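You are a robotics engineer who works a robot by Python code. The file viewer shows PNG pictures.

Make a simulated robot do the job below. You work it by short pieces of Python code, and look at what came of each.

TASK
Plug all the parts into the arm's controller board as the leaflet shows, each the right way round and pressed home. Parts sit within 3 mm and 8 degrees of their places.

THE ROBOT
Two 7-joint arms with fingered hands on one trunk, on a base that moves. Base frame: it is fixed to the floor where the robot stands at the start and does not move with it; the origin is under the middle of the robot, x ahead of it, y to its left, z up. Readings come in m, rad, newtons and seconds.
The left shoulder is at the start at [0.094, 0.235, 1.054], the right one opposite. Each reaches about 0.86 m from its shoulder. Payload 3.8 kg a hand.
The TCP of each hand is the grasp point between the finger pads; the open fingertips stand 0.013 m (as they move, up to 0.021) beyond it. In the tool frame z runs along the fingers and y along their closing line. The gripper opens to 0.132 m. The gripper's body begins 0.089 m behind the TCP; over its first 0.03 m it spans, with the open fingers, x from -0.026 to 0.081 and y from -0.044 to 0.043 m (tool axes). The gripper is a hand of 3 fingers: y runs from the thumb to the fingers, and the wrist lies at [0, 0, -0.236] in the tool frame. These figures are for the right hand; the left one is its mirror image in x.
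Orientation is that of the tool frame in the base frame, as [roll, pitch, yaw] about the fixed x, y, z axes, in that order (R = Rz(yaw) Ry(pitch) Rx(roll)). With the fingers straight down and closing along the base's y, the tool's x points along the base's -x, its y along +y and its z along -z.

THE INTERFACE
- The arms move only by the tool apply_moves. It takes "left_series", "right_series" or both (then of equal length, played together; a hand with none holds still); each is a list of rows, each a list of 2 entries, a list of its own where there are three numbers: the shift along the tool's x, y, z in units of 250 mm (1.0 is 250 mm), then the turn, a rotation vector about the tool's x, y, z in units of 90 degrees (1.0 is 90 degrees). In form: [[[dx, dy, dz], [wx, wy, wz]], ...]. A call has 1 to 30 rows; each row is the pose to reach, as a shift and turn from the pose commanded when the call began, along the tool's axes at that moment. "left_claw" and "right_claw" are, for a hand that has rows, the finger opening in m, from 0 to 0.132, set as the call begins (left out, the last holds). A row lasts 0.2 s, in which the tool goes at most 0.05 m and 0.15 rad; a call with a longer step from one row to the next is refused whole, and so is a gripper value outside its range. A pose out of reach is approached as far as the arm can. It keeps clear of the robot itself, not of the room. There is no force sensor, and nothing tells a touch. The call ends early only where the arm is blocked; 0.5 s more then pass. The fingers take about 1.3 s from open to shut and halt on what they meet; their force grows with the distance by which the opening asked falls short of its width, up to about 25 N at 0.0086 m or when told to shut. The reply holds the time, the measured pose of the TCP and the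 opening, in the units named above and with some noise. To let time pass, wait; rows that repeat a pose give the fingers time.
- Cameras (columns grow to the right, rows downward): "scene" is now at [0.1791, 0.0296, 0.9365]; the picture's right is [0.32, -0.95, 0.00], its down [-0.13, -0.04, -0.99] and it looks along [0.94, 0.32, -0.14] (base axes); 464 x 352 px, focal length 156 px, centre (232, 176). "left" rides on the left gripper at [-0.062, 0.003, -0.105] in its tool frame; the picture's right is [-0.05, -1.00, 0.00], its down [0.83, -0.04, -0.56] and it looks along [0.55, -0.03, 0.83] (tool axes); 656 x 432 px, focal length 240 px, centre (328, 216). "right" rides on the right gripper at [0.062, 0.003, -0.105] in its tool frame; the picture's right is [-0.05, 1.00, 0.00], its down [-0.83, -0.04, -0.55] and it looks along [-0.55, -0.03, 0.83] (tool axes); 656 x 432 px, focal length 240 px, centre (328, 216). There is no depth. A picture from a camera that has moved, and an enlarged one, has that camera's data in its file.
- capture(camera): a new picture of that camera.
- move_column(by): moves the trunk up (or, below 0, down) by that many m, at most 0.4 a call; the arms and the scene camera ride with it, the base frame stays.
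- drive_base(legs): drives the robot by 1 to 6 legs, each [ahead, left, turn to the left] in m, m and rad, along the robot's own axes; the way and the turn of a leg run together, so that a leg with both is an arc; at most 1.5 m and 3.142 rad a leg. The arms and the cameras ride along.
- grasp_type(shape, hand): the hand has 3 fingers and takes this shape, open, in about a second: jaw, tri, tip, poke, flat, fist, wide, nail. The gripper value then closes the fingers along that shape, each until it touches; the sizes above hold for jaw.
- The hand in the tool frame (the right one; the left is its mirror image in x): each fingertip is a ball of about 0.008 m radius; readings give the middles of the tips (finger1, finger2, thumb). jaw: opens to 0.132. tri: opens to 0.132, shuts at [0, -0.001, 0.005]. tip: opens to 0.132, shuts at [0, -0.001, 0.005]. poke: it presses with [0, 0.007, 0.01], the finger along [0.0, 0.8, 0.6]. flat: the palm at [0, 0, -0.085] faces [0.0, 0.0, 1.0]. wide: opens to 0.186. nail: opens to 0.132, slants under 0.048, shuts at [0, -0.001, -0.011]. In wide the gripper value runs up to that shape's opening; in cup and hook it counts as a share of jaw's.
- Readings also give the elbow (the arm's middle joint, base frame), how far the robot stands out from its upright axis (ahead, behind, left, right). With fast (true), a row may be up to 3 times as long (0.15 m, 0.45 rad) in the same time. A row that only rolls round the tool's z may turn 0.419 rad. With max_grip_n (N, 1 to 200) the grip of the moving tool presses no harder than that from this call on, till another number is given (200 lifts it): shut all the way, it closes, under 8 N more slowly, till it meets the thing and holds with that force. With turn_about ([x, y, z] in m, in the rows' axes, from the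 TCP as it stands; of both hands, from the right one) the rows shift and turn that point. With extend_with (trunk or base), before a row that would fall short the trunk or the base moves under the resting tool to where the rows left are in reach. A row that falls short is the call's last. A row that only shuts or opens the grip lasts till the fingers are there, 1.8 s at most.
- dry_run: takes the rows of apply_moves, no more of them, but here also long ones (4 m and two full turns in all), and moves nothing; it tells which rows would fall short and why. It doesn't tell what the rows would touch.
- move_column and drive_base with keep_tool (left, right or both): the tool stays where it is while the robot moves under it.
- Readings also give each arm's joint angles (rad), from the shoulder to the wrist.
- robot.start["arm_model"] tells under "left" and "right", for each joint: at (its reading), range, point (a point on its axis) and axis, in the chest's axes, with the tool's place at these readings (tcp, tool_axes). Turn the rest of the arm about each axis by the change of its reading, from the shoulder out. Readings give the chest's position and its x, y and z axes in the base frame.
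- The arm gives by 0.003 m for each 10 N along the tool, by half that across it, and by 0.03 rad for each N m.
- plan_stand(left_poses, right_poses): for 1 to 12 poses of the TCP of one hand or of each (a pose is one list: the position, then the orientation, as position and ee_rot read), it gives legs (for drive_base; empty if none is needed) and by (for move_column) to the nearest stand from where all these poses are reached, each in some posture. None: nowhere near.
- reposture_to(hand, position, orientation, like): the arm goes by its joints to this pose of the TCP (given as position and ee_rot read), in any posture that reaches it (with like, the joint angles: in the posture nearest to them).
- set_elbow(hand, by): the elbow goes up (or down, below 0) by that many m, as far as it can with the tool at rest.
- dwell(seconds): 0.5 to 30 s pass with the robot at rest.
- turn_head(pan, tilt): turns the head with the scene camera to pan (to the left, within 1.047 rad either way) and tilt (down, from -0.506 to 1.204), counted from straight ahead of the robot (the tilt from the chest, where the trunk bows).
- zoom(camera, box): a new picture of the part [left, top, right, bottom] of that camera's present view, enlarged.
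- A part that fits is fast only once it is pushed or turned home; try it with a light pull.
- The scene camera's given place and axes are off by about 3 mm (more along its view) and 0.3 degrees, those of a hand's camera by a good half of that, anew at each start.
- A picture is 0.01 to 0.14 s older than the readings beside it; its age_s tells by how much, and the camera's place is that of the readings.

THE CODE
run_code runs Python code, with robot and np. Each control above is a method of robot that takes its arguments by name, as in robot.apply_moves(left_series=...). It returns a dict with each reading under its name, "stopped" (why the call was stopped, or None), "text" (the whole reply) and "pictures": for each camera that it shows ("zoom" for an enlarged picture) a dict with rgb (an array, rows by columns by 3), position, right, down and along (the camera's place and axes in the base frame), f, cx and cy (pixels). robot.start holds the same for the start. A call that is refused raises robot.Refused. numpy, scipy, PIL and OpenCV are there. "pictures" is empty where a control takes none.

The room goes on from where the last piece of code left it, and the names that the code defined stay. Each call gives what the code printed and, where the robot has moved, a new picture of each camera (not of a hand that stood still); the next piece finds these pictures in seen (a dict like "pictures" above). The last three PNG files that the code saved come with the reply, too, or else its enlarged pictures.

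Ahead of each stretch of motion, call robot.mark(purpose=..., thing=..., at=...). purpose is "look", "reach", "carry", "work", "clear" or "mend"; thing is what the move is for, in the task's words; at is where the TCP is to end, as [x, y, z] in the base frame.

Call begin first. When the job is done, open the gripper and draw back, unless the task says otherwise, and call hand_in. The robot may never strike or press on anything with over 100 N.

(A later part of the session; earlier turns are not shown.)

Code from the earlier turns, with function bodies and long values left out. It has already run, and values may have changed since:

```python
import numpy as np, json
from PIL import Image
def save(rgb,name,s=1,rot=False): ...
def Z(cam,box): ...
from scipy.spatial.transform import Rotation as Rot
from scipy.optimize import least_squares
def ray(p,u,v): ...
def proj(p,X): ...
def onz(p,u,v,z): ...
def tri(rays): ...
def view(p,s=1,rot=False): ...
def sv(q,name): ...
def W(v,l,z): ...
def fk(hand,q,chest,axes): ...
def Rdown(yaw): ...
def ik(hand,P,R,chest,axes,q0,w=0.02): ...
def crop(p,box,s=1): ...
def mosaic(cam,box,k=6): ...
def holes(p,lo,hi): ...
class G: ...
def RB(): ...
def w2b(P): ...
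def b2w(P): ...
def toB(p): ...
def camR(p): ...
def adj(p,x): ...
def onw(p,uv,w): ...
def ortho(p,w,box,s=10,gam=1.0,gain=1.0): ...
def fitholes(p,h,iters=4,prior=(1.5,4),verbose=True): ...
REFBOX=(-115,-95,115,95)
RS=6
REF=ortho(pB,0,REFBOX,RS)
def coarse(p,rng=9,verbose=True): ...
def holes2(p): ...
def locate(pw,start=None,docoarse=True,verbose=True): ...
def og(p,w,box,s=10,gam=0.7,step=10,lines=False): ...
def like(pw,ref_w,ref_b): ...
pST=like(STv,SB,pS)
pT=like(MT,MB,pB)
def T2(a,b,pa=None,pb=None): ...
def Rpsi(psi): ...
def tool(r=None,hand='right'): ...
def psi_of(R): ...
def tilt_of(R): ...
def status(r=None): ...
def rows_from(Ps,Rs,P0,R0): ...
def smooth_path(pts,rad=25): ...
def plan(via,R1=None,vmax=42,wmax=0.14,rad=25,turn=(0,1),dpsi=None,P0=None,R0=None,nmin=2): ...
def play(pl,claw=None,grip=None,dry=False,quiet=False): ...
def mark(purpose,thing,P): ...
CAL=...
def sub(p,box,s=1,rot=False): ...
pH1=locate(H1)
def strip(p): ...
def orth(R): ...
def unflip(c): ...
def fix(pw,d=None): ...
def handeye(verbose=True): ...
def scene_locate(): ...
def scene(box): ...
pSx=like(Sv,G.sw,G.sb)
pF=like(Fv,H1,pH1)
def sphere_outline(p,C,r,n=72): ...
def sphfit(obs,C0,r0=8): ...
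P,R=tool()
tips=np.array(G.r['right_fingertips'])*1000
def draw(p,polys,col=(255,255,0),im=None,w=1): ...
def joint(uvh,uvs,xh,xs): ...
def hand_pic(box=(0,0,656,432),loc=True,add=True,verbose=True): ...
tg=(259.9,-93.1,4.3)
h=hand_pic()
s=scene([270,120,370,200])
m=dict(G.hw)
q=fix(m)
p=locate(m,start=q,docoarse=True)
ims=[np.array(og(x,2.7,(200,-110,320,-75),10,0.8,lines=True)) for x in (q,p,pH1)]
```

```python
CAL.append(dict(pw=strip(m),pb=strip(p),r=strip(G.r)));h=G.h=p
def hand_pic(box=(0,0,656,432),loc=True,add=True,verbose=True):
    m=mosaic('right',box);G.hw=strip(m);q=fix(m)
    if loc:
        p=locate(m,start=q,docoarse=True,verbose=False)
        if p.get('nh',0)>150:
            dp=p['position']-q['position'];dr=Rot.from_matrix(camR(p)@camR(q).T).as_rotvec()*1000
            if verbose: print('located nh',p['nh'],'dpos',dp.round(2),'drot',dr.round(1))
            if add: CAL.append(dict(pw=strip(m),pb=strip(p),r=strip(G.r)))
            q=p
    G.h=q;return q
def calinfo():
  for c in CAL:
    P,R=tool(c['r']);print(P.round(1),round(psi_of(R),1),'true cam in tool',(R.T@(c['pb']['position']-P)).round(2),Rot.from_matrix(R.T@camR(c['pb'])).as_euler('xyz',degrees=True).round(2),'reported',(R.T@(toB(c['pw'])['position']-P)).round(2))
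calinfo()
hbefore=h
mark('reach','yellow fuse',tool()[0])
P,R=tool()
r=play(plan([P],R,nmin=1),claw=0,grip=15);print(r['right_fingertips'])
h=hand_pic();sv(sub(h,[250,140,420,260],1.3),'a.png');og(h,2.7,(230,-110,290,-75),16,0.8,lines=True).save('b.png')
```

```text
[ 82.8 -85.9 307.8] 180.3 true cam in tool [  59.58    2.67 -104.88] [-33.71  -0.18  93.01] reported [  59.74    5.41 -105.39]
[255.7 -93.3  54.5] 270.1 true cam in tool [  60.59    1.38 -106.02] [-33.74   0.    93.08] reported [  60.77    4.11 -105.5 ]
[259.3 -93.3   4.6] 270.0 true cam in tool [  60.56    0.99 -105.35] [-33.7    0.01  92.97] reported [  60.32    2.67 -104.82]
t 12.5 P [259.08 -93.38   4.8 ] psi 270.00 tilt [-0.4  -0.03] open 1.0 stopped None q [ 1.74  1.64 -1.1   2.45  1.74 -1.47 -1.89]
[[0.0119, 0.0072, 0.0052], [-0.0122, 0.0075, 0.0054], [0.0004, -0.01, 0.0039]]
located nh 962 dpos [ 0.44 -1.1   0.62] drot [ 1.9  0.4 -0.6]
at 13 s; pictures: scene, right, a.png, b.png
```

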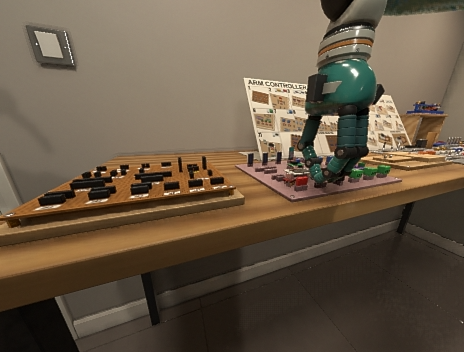

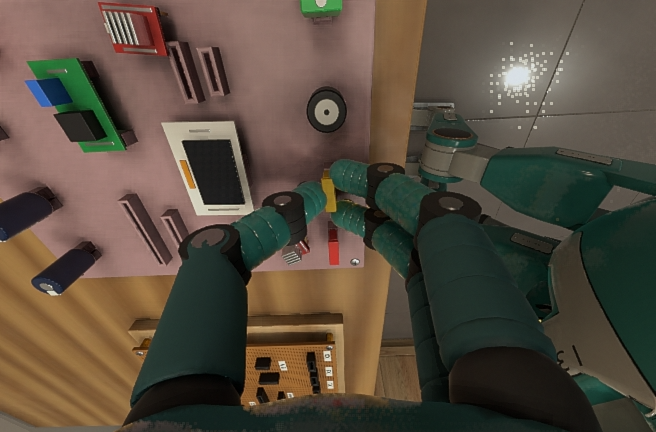

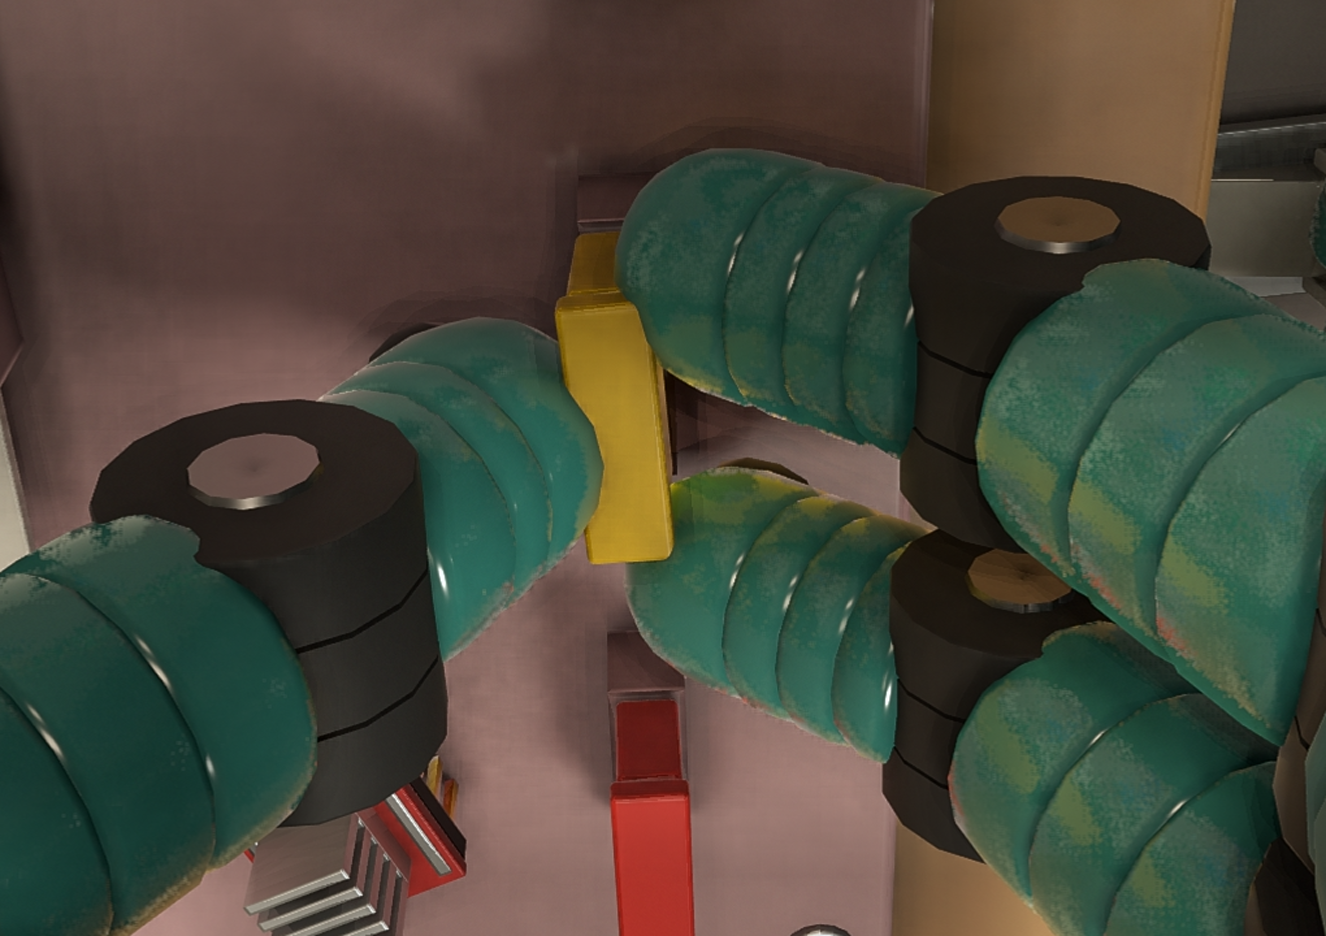

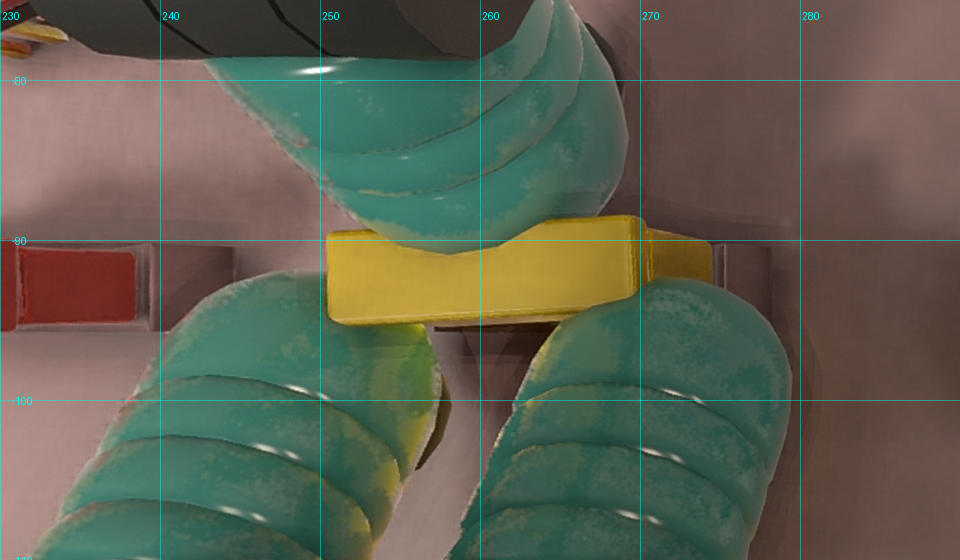

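```python
G.cam=np.array([60.3,1.8,-105.4]);G.camR=Rot.from_euler('xyz',[-33.71,-0.05,93.02],degrees=True).as_matrix()
def fix(pw,r=None):
    P,R=tool(r);q=dict(pw);q['position']=P+R@G.cam;Rc=R@G.camR;q['right'],q['down'],q['along']=Rc.T;return q
def handeye(verbose=True,cam0=np.array([60.5,1.4,-105.5]),sig=0.7):
    o0,y0=G.o.copy(),G.yaw;R0=G.camR.copy()
    def f(x):
        G.o=o0+x[:3]/1000;G.yaw=y0+x[3]/1000;G.cam=x[4:7];G.camR=R0@Rot.from_rotvec(x[7:10]/1000).as_matrix();res=[]
        for c in CAL:
            q=fix(c['pw'],c['r']);res+=list((q['position']-c['pb']['position'])/0.25)+list(Rot.from_matrix(camR(q)@camR(c['pb']).T).as_rotvec()*1000/1.0)
        return np.r_[res,(x[4:7]-cam0)/np.array([sig,sig,0.1])]
    s=least_squares(f,np.r_[0,0,0,0,G.cam,0,0,0],loss='soft_l1',f_scale=2);res=f(s.x)
    if verbose: print('o',G.o,'yaw',np.degrees(G.yaw),'cam',G.cam.round(2));print((res[:-3].reshape(-1,6)*[.25,.25,.25,1,1,1]).round(2)[-10:])
handeye();status()
P,R=tool();tg=(68,10.3,37)
mark('carry','yellow fuse',tg)
play(plan([P+[0,0,14]],R,vmax=6))
play(plan([(P[0],P[1],62),(68,10.3,62),tg],Rpsi(270),vmax=36,rad=30))
h=hand_pic();sv(sub(h,[260,130,400,240],1.7),'a.png')
scene_locate();s=scene([150,125,227,190]);sv(view(s,2.5),'b.png');print(G.r['right_fingertips'])
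```

```text
o [0.6744 0.4247 0.8446] yaw -99.86814491032844 cam [  61.12    1.89 -105.5 ]
[[ 0.07  0.01  0.52  0.11  3.07  0.16]
 [-0.04  0.34 -0.61  0.03 -0.54  1.31]
 [-0.   -0.08  0.06  0.3   0.07 -0.56]
 [-0.03 -0.23 -0.03  1.78  0.33 -0.78]]
t 12.5 P [258.51 -92.37   4.72] psi 269.83 tilt [-0.4  -0.03] open 1.0 stopped None q [ 1.74  1.64 -1.1   2.45  1.74 -1.47 -1.89]
t 13.7 P [259.24 -91.33  19.82] psi 269.89 tilt [-0.4  -0.03] open 0.3 stopped None q [ 1.77  1.65 -1.08  2.44  1.79 -1.5  -1.9 ]
t 16.1 P [67.82 11.28 37.02] psi 269.71 tilt [ 0.17 -0.38] open 0.0 stopped None q [ 2.03  0.9  -1.2   1.89  1.7  -1.65 -1.69]
located nh 2622 dpos [ 0.11 -1.51 -1.35] drot [3.3 1.2 1.1]
[[0.0129, 0.0038, 0.0053], [-0.0121, 0.0016, 0.0025], [-0.0002, -0.006, 0.0024]]
at 16 s; pictures: scene, right, a.png, b.png
```

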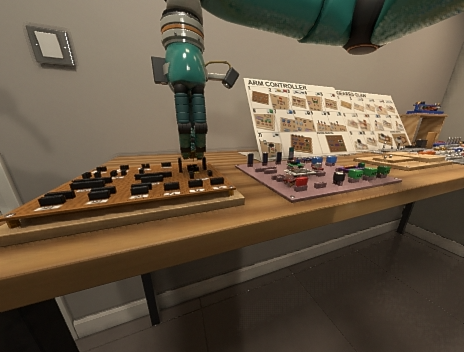

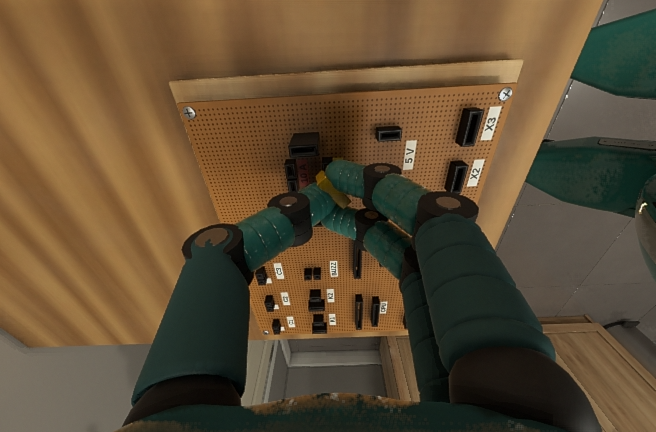

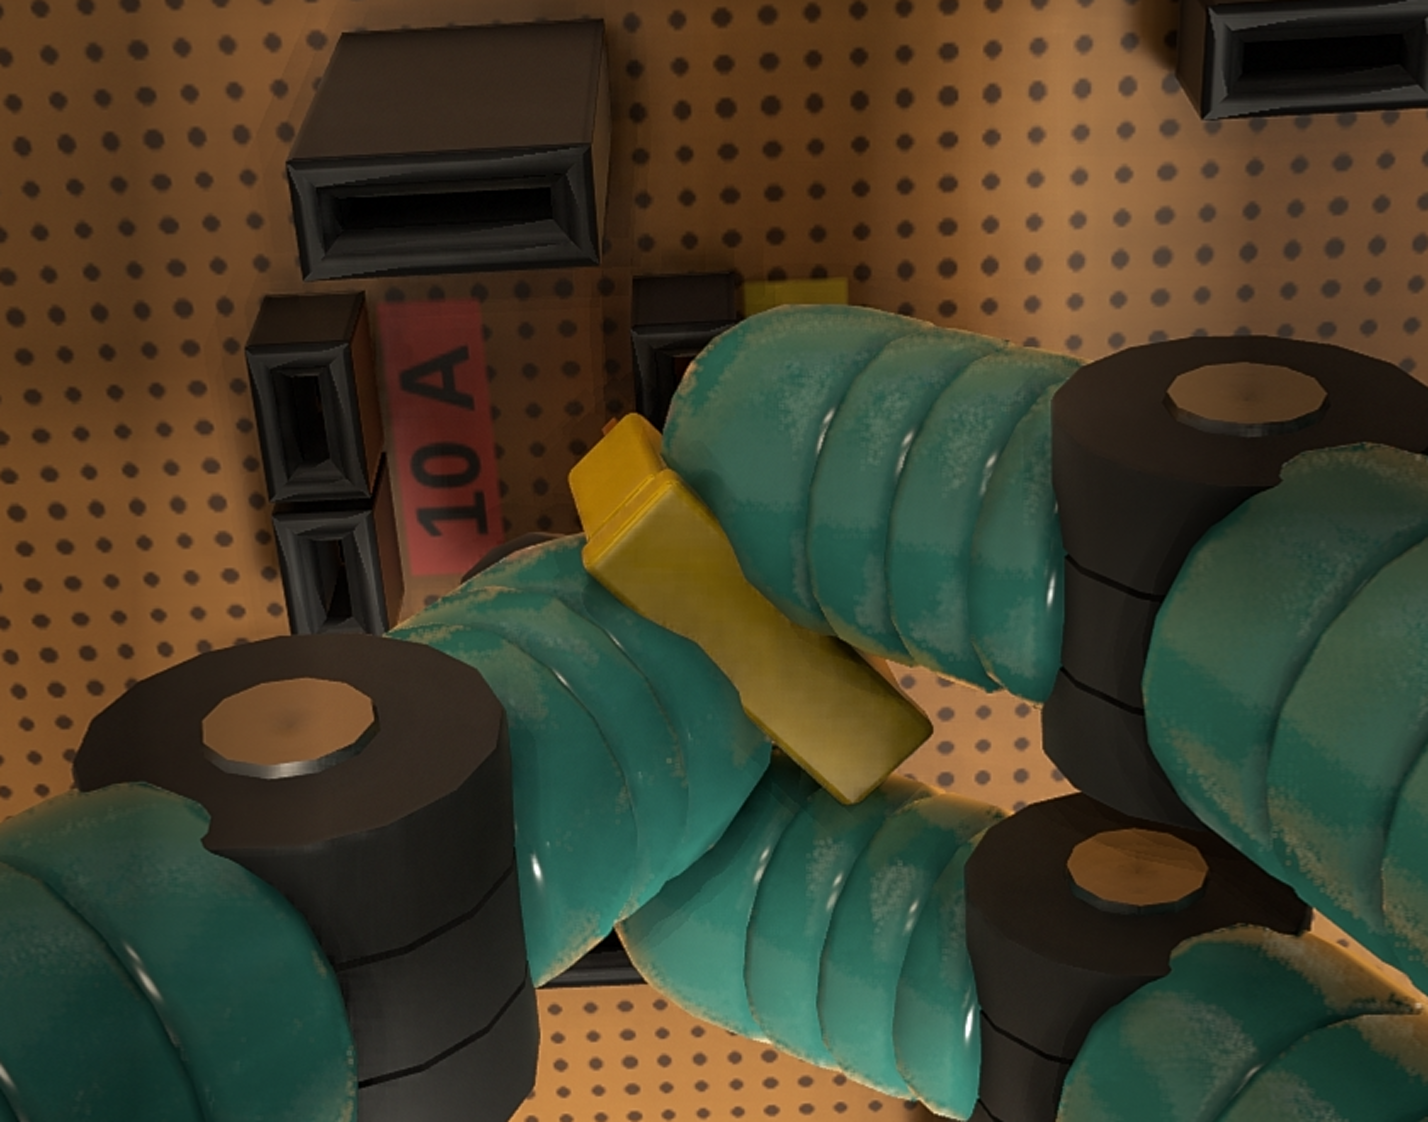

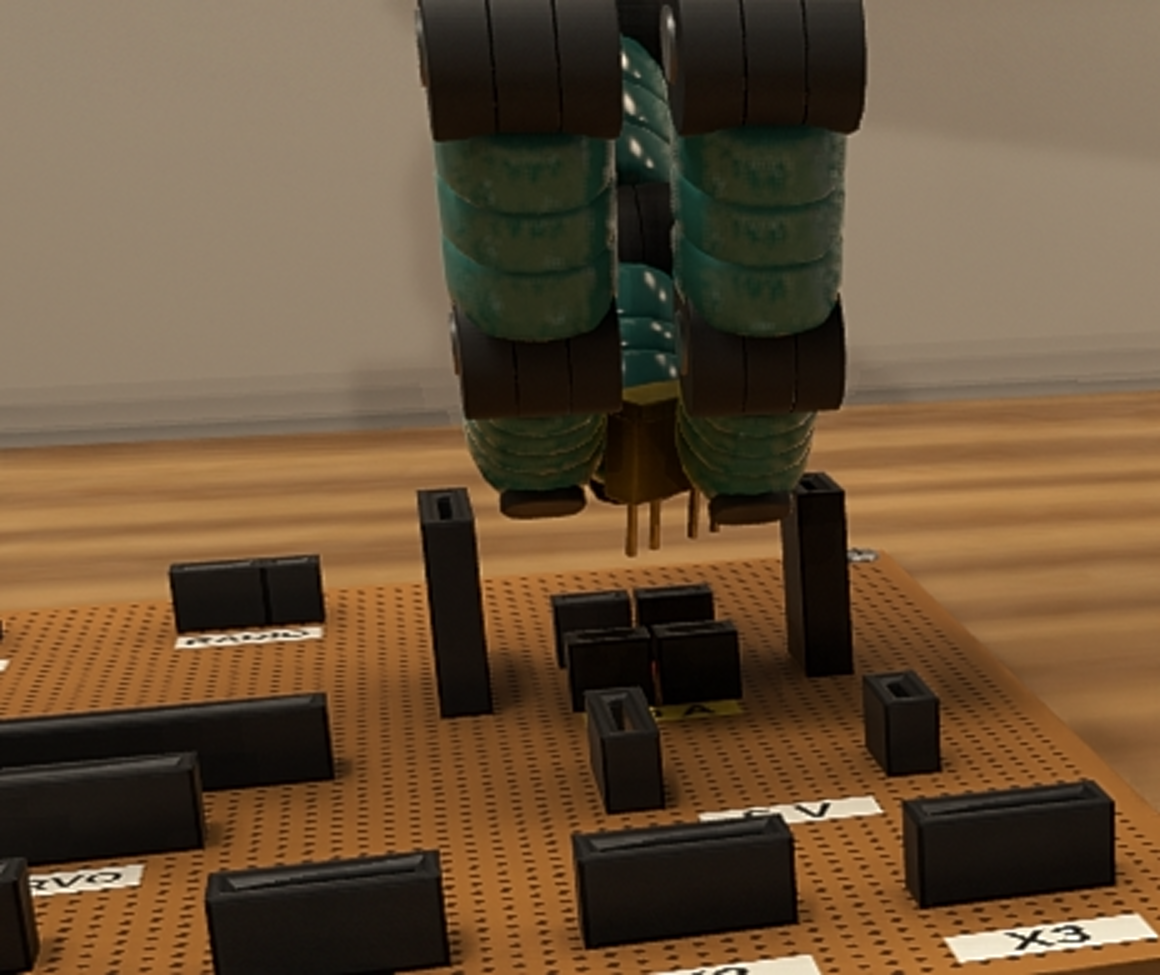

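```python
def T(x): return np.array(x[:3]),Rot.from_euler('xyz',x[3:6],degrees=True).as_matrix()
def box_edges(c,s):
    c=np.array(c,float);s=np.array(s,float)/2;E=[]
    for a in range(3):
        b,d=[(1,2),(0,2),(0,1)][a]
        for i in(-1,1):
            for j in(-1,1):
                p=np.zeros(3);p[b]=i*s[b];p[d]=j*s[d];e=np.zeros(3);e[a]=s[a];E.append(np.array([c+p-e,c+p+e]))
    return E
def bx(x0,x1,y0,y1,z0,z1): return box_edges([(x0+x1)/2,(y0+y1)/2,(z0+z1)/2],[x1-x0,y1-y0,z1-z0])
def circ(c,r,n=48):
    t=np.linspace(0,2*np.pi,n+1);return np.array(c)+r*np.c_[np.cos(t),np.sin(t),0*t]
def place(E,x):
    t,R=T(x);return [e@R.T+t for e in E]
hb_=sub(hbefore,[250,140,420,260],1.3);h1_=sub(pH1,[260,145,410,235],1.6)
print('top',[tri([ray(hb_,*a),ray(pST,*b)])[0].round(2) for a,b in[((597,563),(1014,764)),((681,559),(1043,773)),((674,310),(1154,764))]])
print('body bottom right',onw(hb_,[(588,237),(659,234)],-10),'cap bottom',onw(hb_,[(583,298),(670,295)],0.9))
hv=sub(h,[260,130,400,240],1.7);sv_=view(s,2.5)
FUSE=bx(-9.55,9.55,-2.9,2.9,10.7,12.5)+bx(-9.05,9.05,-2.5,2.5,0,10.7)+[np.array([[x,0,0],[x,0,-6.5]]) for x in(-6.9,-3.4,3.4,6.9)]
def fitpts(obs,x0,prior=None):
    def f(x):
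        t,R=T(x);res=[]
        for p,M,px in obs:
            X=np.array(M,float)@R.T+t;dist=np.linalg.norm(X-p['position'],axis=1)
            res+=list(((proj(p,X)-np.array(px))*(dist/p['f'])[:,None]).ravel())
        if prior is not None: res+=list((x-np.array(x0))/np.array(prior)*0.15)
        return res
    s=least_squares(f,np.array(x0,float));return s.x,s.fun
x,res=fitpts([(hv,[(9.55,2.9,12.5),(9.55,-2.9,12.5),(-9.55,-2.9,12.5),(-9.55,2.9,12.5),(9.05,2.5,0),(9.05,-2.5,0)],[(583,566),(676,478),(935,730),(850,806),(568,474),(635,411)]),
 (sv_,[(-6.9,0,-6.5),(-3.4,0,-6.5),(3.4,0,-6.5),(6.9,0,-6.5)],[(631,556),(655,550),(693,538),(714,532)])],[68,11,22,0,0,40]);print(x,res.round(2))
draw(hv,place(FUSE,x)).save('a.png');draw(sv_,place(FUSE,x)).save('b.png')
draw(view(crop(pST,(700,700,1250,1000)),2.4),place(FUSE,[260,-92.8,-10,0,0,0])+place(FUSE,[220,-92.8,-10,0,0,0]),(0,255,255)).save('c.png')
```

```text
top [array([250.78, -89.93,   2.78]), array([250.54, -95.31,   2.87]), array([269.24, -95.75,   2.56])]
body bottom right [[269.0709 -90.3759 -10.    ]
 [269.0323 -95.219  -10.    ]] cap bottom [[269.6643 -90.1576   0.9   ]
 [269.5783 -95.6561   0.9   ]]
[71.7829  9.6181 25.9027 11.3837 -2.0002 39.4467] [ 0.05 -0.18 -0.09 -0.18  0.16  0.15  0.09  0.32 -0.22  0.27 -0.04 -0.07  0.16  0.08 -0.15  0.03  0.16  0.03  0.07  0.04]
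at 16 s; pictures: a.png, b.png, c.png
```

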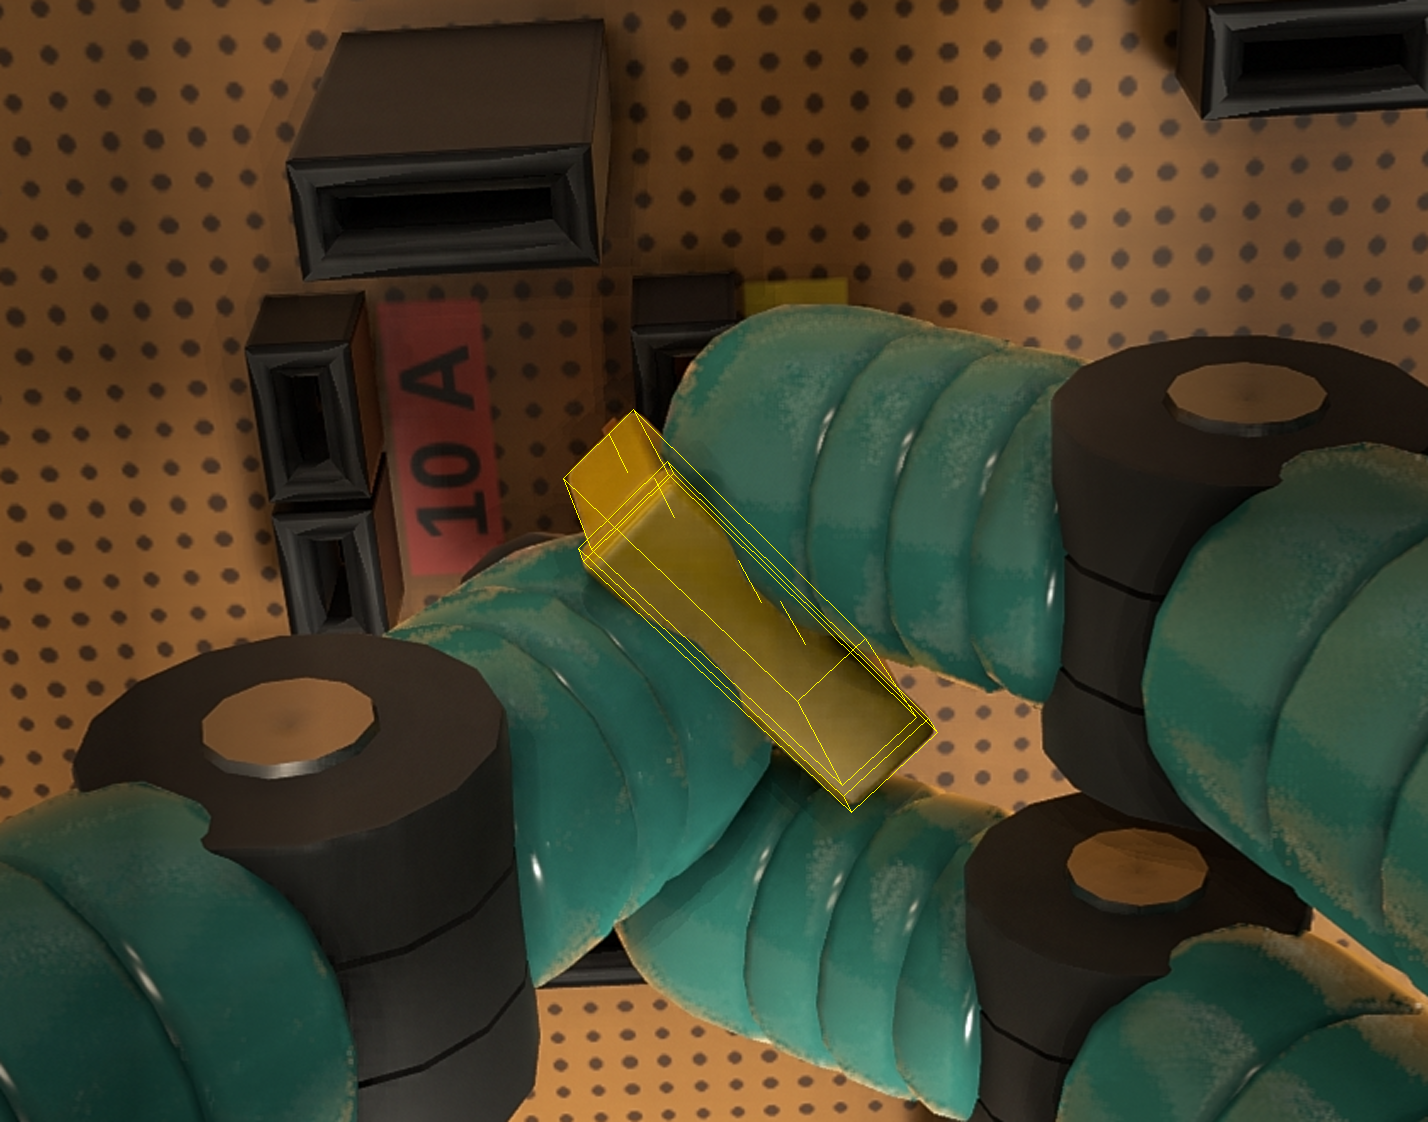

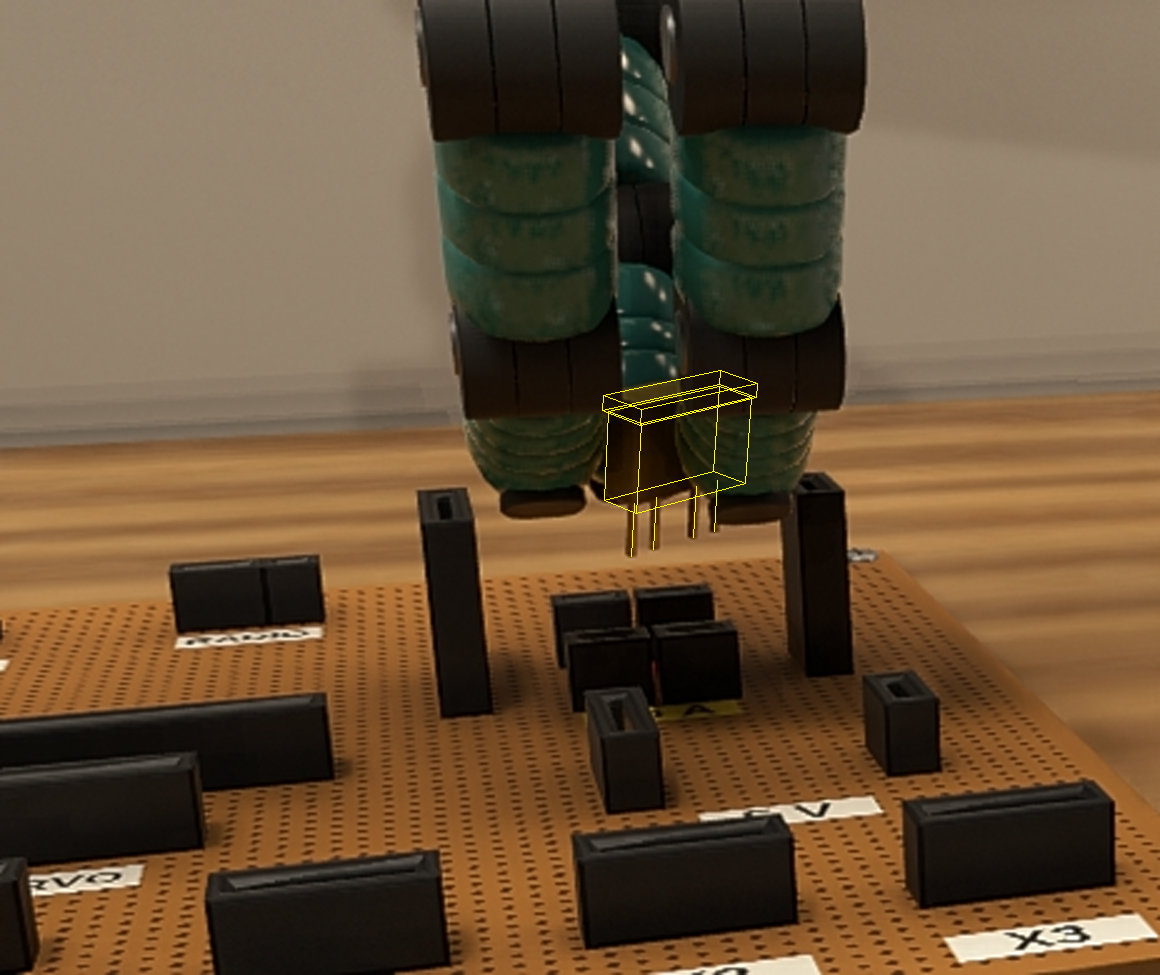

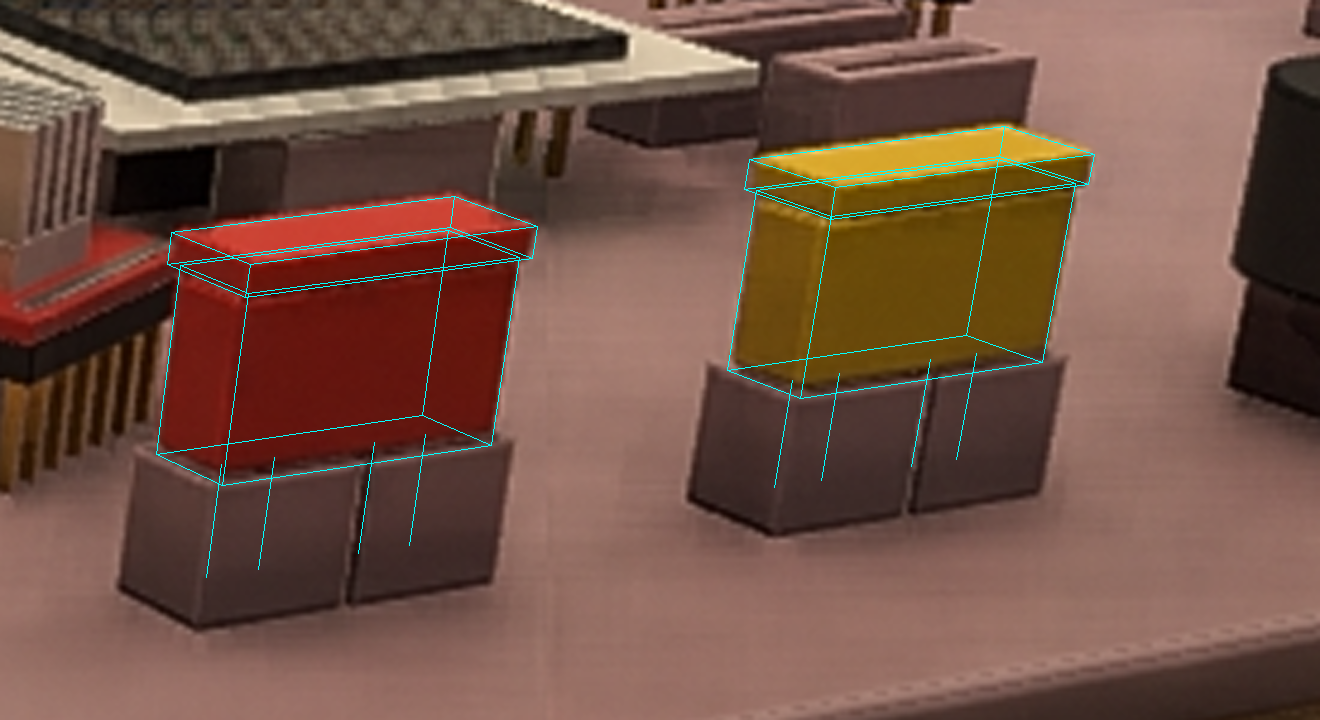

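```python
FUSE=bx(-9.55,9.55,-2.9,2.9,10.1,12)+bx(-9.05,9.05,-2.5,2.5,0,10.1)+[np.array([[x,0,0],[x,0,-7.3]]) for x in(-6.9,-3.4,3.4,6.9)]
x,res=fitpts([(hv,[(9.55,2.9,12),(9.55,-2.9,12),(-9.55,-2.9,12),(-9.55,2.9,12),(9.05,2.5,0),(9.05,-2.5,0)],[(583,566),(676,478),(935,730),(850,806),(568,474),(635,411)]),
 (sv_,[(-6.9,0,-7.3),(-3.4,0,-7.3),(3.4,0,-7.3),(6.9,0,-7.3),(-9.05,-2.5,0),(-9.55,-2.9,12)],[(631,556),(655,550),(693,538),(714,532),(636,504),(638,405)])],[68,11,22,0,0,40]);print(x,res.round(2))
def truetool(h):
    R=camR(h)@G.camR.T;return h['position']-R@G.cam,R
def intool(h,uv,xt,p=None):
    P,R=truetool(h);o,d=ray(p or h,*uv);o=R.T@(o-P);d=R.T@d;return o+d*(xt-o[0])/d[0]
print('now',intool(h,(290,718),8.7,hv),intool(h,(1246,393),19.5,hv),intool(h,(1137,864),-4.5,hv))
print('15',intool(hbefore,(148,473),8.7,hb_),intool(hbefore,(1194,218),19.5,hb_),intool(hbefore,(1150,574),-4.5,hb_))
print('23',intool(pH1,(501,413),8.7,pF),intool(pH1,(1177,263),19.5,pF),intool(pH1,(1142,467),-4.5,pF),'mid',intool(pH1,(160,600),10.4,pF),intool(pH1,(1484,428),20.5,pF))
q0_=dict(robot.start['pictures']['right']);q0_['position']=G.cam;q0_['right'],q0_['down'],q0_['along']=G.camR.T
def it0(uv,xt):
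    o,d=ray(q0_,*uv);return o+d*(xt-o[0])/d[0]
print('open',it0((168,210),8.7),it0((506,170),19.5),'mid',it0((150,253),10.4),it0((534,214),20.5))
print('now mid',it0((208,237),10.4),it0((449,201),20.5))
print(truetool(h)[0],tool()[0])
```

```text
[71.8915  9.5616 26.7232 11.3239 -1.6291 38.7791] [ 0.01 -0.23 -0.06 -0.19  0.06  0.38 -0.07  0.51 -0.15  0.4   0.09  0.08  0.1  -0.02 -0.17 -0.04  0.2   0.01  0.13  0.04  0.12  0.26  0.41  0.15]
now [  8.7    -18.2531 -13.0713] [19.5    23.2028 -7.8777] [-4.5    19.8926 -7.4437]
15 [  8.7    -27.0473 -12.5414] [19.5    32.0502 -8.2921] [-4.5    32.4992 -7.399 ]
23 [  8.7    -30.314  -13.2676] [19.5    35.3855 -9.2332] [-4.5    35.4636 -7.7899] mid [ 10.4    -49.1794 -42.5534] [ 20.5     46.7314 -41.9456]
open [  8.7    -70.4473 -16.9608] [ 19.5     71.2391 -15.0947] mid [ 10.4    -58.8462 -46.8516] [ 20.5     58.9586 -47.8669]
now mid [ 10.4    -42.7021 -39.5163] [ 20.5     38.6833 -38.7423]
[67.8141 10.0494 35.7374] [67.8246 11.2806 37.0151]
at 16 s; pictures: none, as the robot has not moved
```

```python
def handpts(tips):
    "tips: finger1, finger2, thumb in tool mm -> sample spheres (centre, radius, name)"
    out=[]
    for n,t in zip(('f1','f2','th'),tips):
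        t=np.array(t,float)
        if n=='th':
            a=-t[1];k=[6,20.5,75];d=t+[0,np.interp(a,k,[-12.2,-10,4.4]),np.interp(a,k,[-16,-17.7,-21])];m=np.array([t[0],np.interp(a,k,[-42.7,-49.4,-58.8]),np.interp(a,k,[-39.5,-43,-46.9])]);r=8.7
        else:
            a=t[1];k=[3.8,19,74];d=t+[0,np.interp(a,k,[19.4,16,-2.8]),np.interp(a,k,[-13.2,-14.8,-20])];m=np.array([t[0],np.interp(a,k,[38.7,46,59]),np.interp(a,k,[-38.7,-42.8,-47.9])]);r=8
        for s in np.linspace(0,1,9): out.append((t+(d-t)*s,r+0.7*s,n if s==0 else n+'d'))
        for s in np.linspace(0,1,7)[1:]: out.append((d+(m-d)*s,r+1.2,n+'m'))
    return out
def tips_for(op): return [(12,8+op/2,5),(-12,8+op/2,5),(0,-9-op/2,4)]
OBS={}
def addbox(name,u,v,su,sv,w0,w1,yaw=0): OBS[name]=(np.array([u,v,(w0+w1)/2]),np.array([su,sv,w1-w0])/2,yaw)
SOCK={'dispL':(46,22,5.8,22.7,23.5),'dispR':(90,22,5.8,14.5,23.5),'F10':(68,33,19.6,5.8,8.5),'F20':(68,11,19.6,5.8,8.5),'5Va':(61,-24,5.8,18.5,8.5),'5Vb':(91,-24,5.8,12.5,8.5),
'RAD':(20,70,18.4,5.8,8.5),'SVa':(5,-7.9,52.5,5.8,8.5),'SVb':(5,-28.1,28.6,5.8,8.5),'CPa':(-72,-10.4,42.5,5.8,8.5),'CPb':(-72,-25.6,34.6,5.8,8.5),'BZ':(-18,28,5.8,13.4,8.5)}
for i,u in enumerate((-90,-54,-18)): SOCK['C%d'%i]=(u,70,13.3,5.8,8.5)
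for i,u in enumerate((-88,-52)): SOCK['K%da'%i]=(u-7,28,5.8,14.6,8.5);SOCK['K%db'%i]=(u+7,28,5.8,9.6,8.5)
for i,u in enumerate((-84,-44,-4)): SOCK['M%da'%i]=(u,-57.65,22.5,5.8,8.5);SOCK['M%db'%i]=(u,-70.35,17.3,5.8,8.5)
for i,u in enumerate((32,62,92)): SOCK['X%d'%i]=(u,-68,18.6,7,8.5)
for k,(u,v,su,sv__,hh) in SOCK.items(): addbox('s'+k,u,v,su,sv__,0,hh)
addbox('board',0,0,224,180,-2,0);addbox('tray',315,-2.6,260,222,-25,-18.1)
def bdist(X,ob):
    c,hs,yaw=ob;d=(X-c)@Rot.from_euler('z',yaw,degrees=True).as_matrix();q=np.abs(d)-hs
    return np.linalg.norm(np.maximum(q,0),axis=-1)+np.minimum(q.max(-1),0)
def clear(P,R,tips,skip=(),n=4):
    hp=handpts(tips);X=np.array([P+R@c for c,_,_ in hp]);rr=np.array([r for _,r,_ in hp]);out=[]
    for k,ob in OBS.items():
        if k in skip: continue
        d=bdist(X,ob)-rr;i=d.argmin();out.append((round(float(d[i]),1),k,hp[i][2]))
    return sorted(out)[:n]
def hand_for(xpart,xgoal,Pt,Rt):
    t,Rp=T(xpart);tg,Rg=T(xgoal);Rd=Rg@Rp.T;return tg+Rd@(Pt-t),Rd@Rt
Pt,Rt=truetool(h);tips=np.array(G.r['right_fingertips'])*1000
t,Rp=T(x);print('tips in fuse frame',[(Rp.T@(Pt+Rt@k-t)).round(1) for k in tips])
for yaw in (0,180):
  for wz in (17,14,12,10,8.5):
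    Pg,Rg=hand_for(x,[68,11,wz,0,0,yaw],Pt,Rt);print(yaw,wz,Pg.round(1),round(psi_of(Rg),1),tilt_of(Rg).round(1),clear(Pg,Rg,tips))
for wz in (17,14,12,10,8.5):
    Pg,Rg=hand_for(x,[68,33,wz,0,0,0],Pt,Rt);print('at red',wz,clear(Pg,Rg,tips))
```

```text
tips in fuse frame [array([ 4.9, -7.3,  5.1]), array([-13.1,  10.5,   4.9]), array([0.9, 8.9, 4.9])]
0 17 [65.4 15.7 25.3] 230.3 [ -1.7 -11.5] [(-4.2, 'sdispL', 'f2d'), (5.6, 'sdispR', 'thd'), (6.0, 'sF20', 'th'), (8.2, 'sF10', 'th')]
0 14 [65.4 15.7 22.3] 230.3 [ -1.7 -11.5] [(-6.1, 'sdispL', 'f2d'), (3.3, 'sF20', 'th'), (4.0, 'sdispR', 'thd'), (5.9, 'sF10', 'th')]
0 12 [65.4 15.7 20.3] 230.3 [ -1.7 -11.5] [(-6.8, 'sdispL', 'f2d'), (1.6, 'sF20', 'th'), (3.0, 'sdispR', 'thd'), (4.5, 'sF10', 'f2')]
0 10 [65.4 15.7 18.3] 230.3 [ -1.7 -11.5] [(-8.3, 'sdispL', 'f2d'), (-0.0, 'sF20', 'f1'), (2.2, 'sdispR', 'thd'), (3.1, 'sF10', 'thd')]
0 8.5 [65.4 15.7 16.8] 230.3 [ -1.7 -11.5] [(-8.3, 'sdispL', 'f2d'), (-1.2, 'sF20', 'f1'), (1.6, 'sdispR', 'thd'), (2.1, 'sF10', 'thd')]
180 17 [70.6  6.3 25.3] 50.3 [ 1.7 11.5] [(2.1, 'sdispR', 'f2d'), (6.0, 'sF20', 'th'), (6.2, 'sdispL', 'f1'), (10.0, 'sF10', 'f1')]
180 14 [70.6  6.3 22.3] 50.3 [ 1.7 11.5] [(0.3, 'sdispR', 'f2d'), (3.3, 'sF20', 'th'), (6.2, 'sdispL', 'f1'), (7.9, 'sF10', 'f1')]
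180 12 [70.6  6.3 20.3] 50.3 [ 1.7 11.5] [(-0.9, 'sdispR', 'f2d'), (1.6, 'sF20', 'th'), (6.2, 'sdispL', 'f1'), (6.6, 'sF10', 'f1')]
180 10 [70.6  6.3 18.3] 50.3 [ 1.7 11.5] [(-2.2, 'sdispR', 'f2d'), (-0.0, 'sF20', 'f1'), (5.4, 'sF10', 'f1d'), (6.2, 'board', 'th')]
180 8.5 [70.6  6.3 16.8] 50.3 [ 1.7 11.5] [(-3.1, 'sdispR', 'f2d'), (-1.2, 'sF20', 'f1'), (4.5, 'sF10', 'f1d'), (4.7, 'board', 'th')]
at red 17 [(-0.9, 'sdispL', 'f2d'), (6.0, 'sF10', 'th'), (6.2, 'sdispR', 'f1'), (10.0, 'sF20', 'f1')]
at red 14 [(-2.9, 'sdispL', 'f2d'), (3.3, 'sF10', 'th'), (6.2, 'sdispR', 'f1'), (7.9, 'sF20', 'f1')]
at red 12 [(-4.0, 'sdispL', 'f2d'), (1.6, 'sF10', 'th'), (6.2, 'sdispR', 'f1'), (6.6, 'sF20', 'f1')]
at red 10 [(-5.4, 'sdispL', 'f2d'), (-0.0, 'sF10', 'f1'), (5.4, 'sF20', 'f1d'), (6.2, 'board', 'th')]
at red 8.5 [(-6.1, 'sdispL', 'f2d'), (-1.2, 'sF10', 'f1'), (4.5, 'sF20', 'f1d'), (4.7, 'board', 'th')]
at 16 s; pictures: none, as the robot has not moved
```

```python
def goal_from_pin(c,rx,ry,rz,L=7.3):
    Rg=Rot.from_euler('xyz',[rx,ry,rz],degrees=True).as_matrix();return np.r_[np.array(c)+Rg@np.array([0,0,L]),rx,ry,rz]
for yaw in (0,180):
  for depth in (1.5,2.5,3.5,4.5):
    best=[]
    for rx in range(-20,21,4):
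        for ry in range(-12,13,3):
            for rz in (-3,0,3):
                g=goal_from_pin((68,11,8.5-depth),rx,ry,rz+yaw);Pg,Rg=hand_for(x,g,Pt,Rt);c=clear(Pg,Rg,tips,n=2);best.append((c[0][0],rx,ry,rz,c,tilt_of(Rg).round(0)))
    for lim in (8,12,20):
        print(yaw,depth,lim,max([b for b in best if abs(b[1])<=lim and abs(b[2])<=lim*0.75],key=lambda b:b[0]))
```

```text
0 1.5 8 (-2.6, 8, 6, -3, [(-2.6, 'sdispL', 'f2d'), (2.2, 'sdispR', 'thd')], array([-8., -3.]))
0 1.5 12 (-1.2, 12, 9, -3, [(-1.2, 'sdispL', 'f2d'), (1.5, 'sdispR', 'thd')], array([-11.,   1.]))
0 1.5 20 (0.2, 16, 12, -3, [(0.2, 'sdispL', 'f2d'), (0.7, 'sdispR', 'thd')], array([-13.,   5.]))
0 2.5 8 (-3.3, 8, 6, -3, [(-3.3, 'sdispL', 'f2d'), (1.6, 'sdispR', 'thd')], array([-8., -3.]))
0 2.5 12 (-1.8, 12, 9, -3, [(-1.8, 'sdispL', 'f2d'), (0.8, 'sdispR', 'thd')], array([-11.,   1.]))
0 2.5 20 (-0.4, 20, 12, 3, [(-0.4, 'sdispL', 'f2d'), (1.1, 'sdispR', 'thd')], array([-14.,   8.]))
0 3.5 8 (-3.8, 8, 6, -3, [(-3.8, 'sdispL', 'f2d'), (1.0, 'sdispR', 'thd')], array([-8., -3.]))
0 3.5 12 (-2.4, 12, 9, -3, [(-2.4, 'sdispL', 'f2d'), (0.2, 'sdispR', 'thd')], array([-11.,   1.]))
0 3.5 20 (-1.0, 20, 12, 3, [(-1.0, 'sdispL', 'f2d'), (0.5, 'sdispR', 'thd')], array([-14.,   8.]))
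0 4.5 8 (-4.3, 8, 6, -3, [(-4.3, 'sdispL', 'f2d'), (0.3, 'sdispR', 'thd')], array([-8., -3.]))
0 4.5 12 (-2.9, 8, 9, -3, [(-2.9, 'sdispL', 'f2d'), (-1.1, 'sdispR', 'thd')], array([-11.,  -3.]))
0 4.5 20 (-1.5, 20, 12, 3, [(-1.5, 'sdispL', 'f2d'), (-0.1, 'sdispR', 'thd')], array([-14.,   8.]))
180 1.5 8 (3.3, -8, 0, -3, [(3.3, 'sF20', 'th'), (3.6, 'sdispR', 'f2d')], array([ 3., 19.]))
180 1.5 12 (3.3, -12, -9, -3, [(3.3, 'sF20', 'th'), (3.4, 'sdispR', 'f2d')], array([-5., 23.]))
180 1.5 20 (3.3, -12, -9, -3, [(3.3, 'sF20', 'th'), (3.4, 'sdispR', 'f2d')], array([-5., 23.]))
180 2.5 8 (2.6, -8, -3, -3, [(2.6, 'sF20', 'th'), (2.6, 'sdispR', 'f2d')], array([-0., 19.]))
180 2.5 12 (2.6, -12, -9, -3, [(2.6, 'sF20', 'th'), (3.0, 'sdispR', 'f2d')], array([-5., 23.]))
180 2.5 20 (2.6, -20, -12, -3, [(2.6, 'sF20', 'th'), (3.0, 'board', 'f2')], array([-7., 30.]))
180 3.5 8 (1.9, -8, -3, -3, [(1.9, 'sF20', 'th'), (2.1, 'sdispR', 'f2d')], array([-0., 19.]))
180 3.5 12 (1.9, -12, -9, -3, [(1.9, 'sF20', 'th'), (2.7, 'sdispR', 'f2d')], array([-5., 23.]))
180 3.5 20 (2.1, -20, -9, -3, [(2.1, 's5Va', 'thd'), (2.1, 'sF20', 'th')], array([-4., 30.]))
180 4.5 8 (1.2, -8, -3, -3, [(1.2, 'sF20', 'th'), (1.6, 'sdispR', 'f2d')], array([-0., 19.]))
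180 4.5 12 (1.4, -12, -9, -3, [(1.4, 'sF20', 'th'), (2.4, 'sdispR', 'f2d')], array([-5., 23.]))
180 4.5 20 (1.5, -16, -12, -3, [(1.5, 'sF20', 'th'), (1.9, 'board', 'f2')], array([-8., 27.]))
at 16 s; pictures: none, as the robot has not moved
```

```python
TW=-18.1
addbox('red',220,-92.8,19.1,5.8,TW,2.5);addbox('yelholder',260,-92.8,19.6,5.8,TW,-9.6);addbox('buzz',300,-92.8,17,17,TW,2.7)
for i,u in enumerate((340,380,420)): addbox('term%d'%i,u,-92.8,17,14,TW,4.4)
addbox('disp',271,-31.7,52,34,TW,-5,-2.2);addbox('drv1',219.4,-66.1,20.3,15.2,TW,-7,23.5);addbox('drv1hs',219.4,-66.1,10,10,TW,0,23.5)
def rd(Pg,Rg,h=None):
    "true tool goal -> goal in terms of the readings (carry the present offset along)"
    Pt,Rt=truetool(h or G.h);P,R=tool();return Pg+(P-Pt),Rg@Rt.T@R
for wz in (-9.5+11,-9.5+3):
    Pg,Rg=hand_for(x,[260,-92.8,wz,0,0,0],Pt,Rt);print(Pg,psi_of(Rg),clear(Pg,Rg,tips),clear(Pg,Rg,tips_for(10)))
Pg,Rg=hand_for(x,[260,-92.8,-9.5+11.5,0,0,0],Pt,Rt)
INH=(Rt.T@(T(x)[0]-Pt),Rt.T@T(x)[1])
P,R=tool();pl=plan([(P[0],P[1],60),(Pg[0],Pg[1],52),Pg],Rg,vmax=34,rad=30,turn=(0.1,0.85));play(pl,dry=True)
mark('mend','yellow fuse',Pg);play(pl)
def pred(h):
    Pt,Rt=truetool(h);return np.r_[Pt+Rt@INH[0],Rot.from_matrix(Rt@INH[1]).as_euler('xyz',degrees=True)]
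h=hand_pic();xp=pred(h);print(xp)
hv=sub(h,[260,130,400,240],1.7);draw(hv,place(FUSE,xp)).save('a.png')
scene_locate();s=scene([285,140,362,198]);sv_=view(s,2.8);draw(sv_,place(FUSE,xp)).save('b.png');print(G.r['right_fingertips'])
```

```text
[257.3843 -88.1378   9.8391] 230.30859454563446 [(8.3, 'red', 'f2d'), (8.4, 'yelholder', 'th'), (15.8, 'tray', 'th'), (16.2, 'drv1', 'f2')] [(2.4, 'red', 'f2d'), (8.8, 'yelholder', 'th'), (12.9, 'tray', 'th'), (16.7, 'buzz', 'thd')]
[257.3843 -88.1378   1.8391] 230.30859454563446 [(1.3, 'yelholder', 'th'), (3.2, 'red', 'f2d'), (7.8, 'tray', 'th'), (12.9, 'drv1', 'f2')] [(-2.0, 'red', 'f2d'), (3.9, 'yelholder', 'th'), (4.9, 'tray', 'th'), (13.9, 'disp', 'thm')]
10 rows: every row is in reach
right fingertips at the last pose, as now bent (base frame): [[0.53, 0.183, 0.85], [0.551, 0.195, 0.849], [0.547, 0.182, 0.85]]
t 18.5 P [257.69 -88.25   7.42] psi 230.16 tilt [ -1.59 -11.14] open 0.0 stopped None q [ 1.8   1.57 -1.18  2.28  1.91 -1.55 -1.32]
located nh 378 dpos [-2.12 -0.69 -6.01] drot [-46.8  40.6 -28. ]
[253.7585 -97.7088  -5.5597  -2.4041   2.1651  -1.8243]
[[0.0118, 0.005, 0.0042], [-0.0121, 0.0016, 0.0025], [0.0003, -0.0069, 0.0023]]
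at 19 s; pictures: scene, right, a.png, b.png
```

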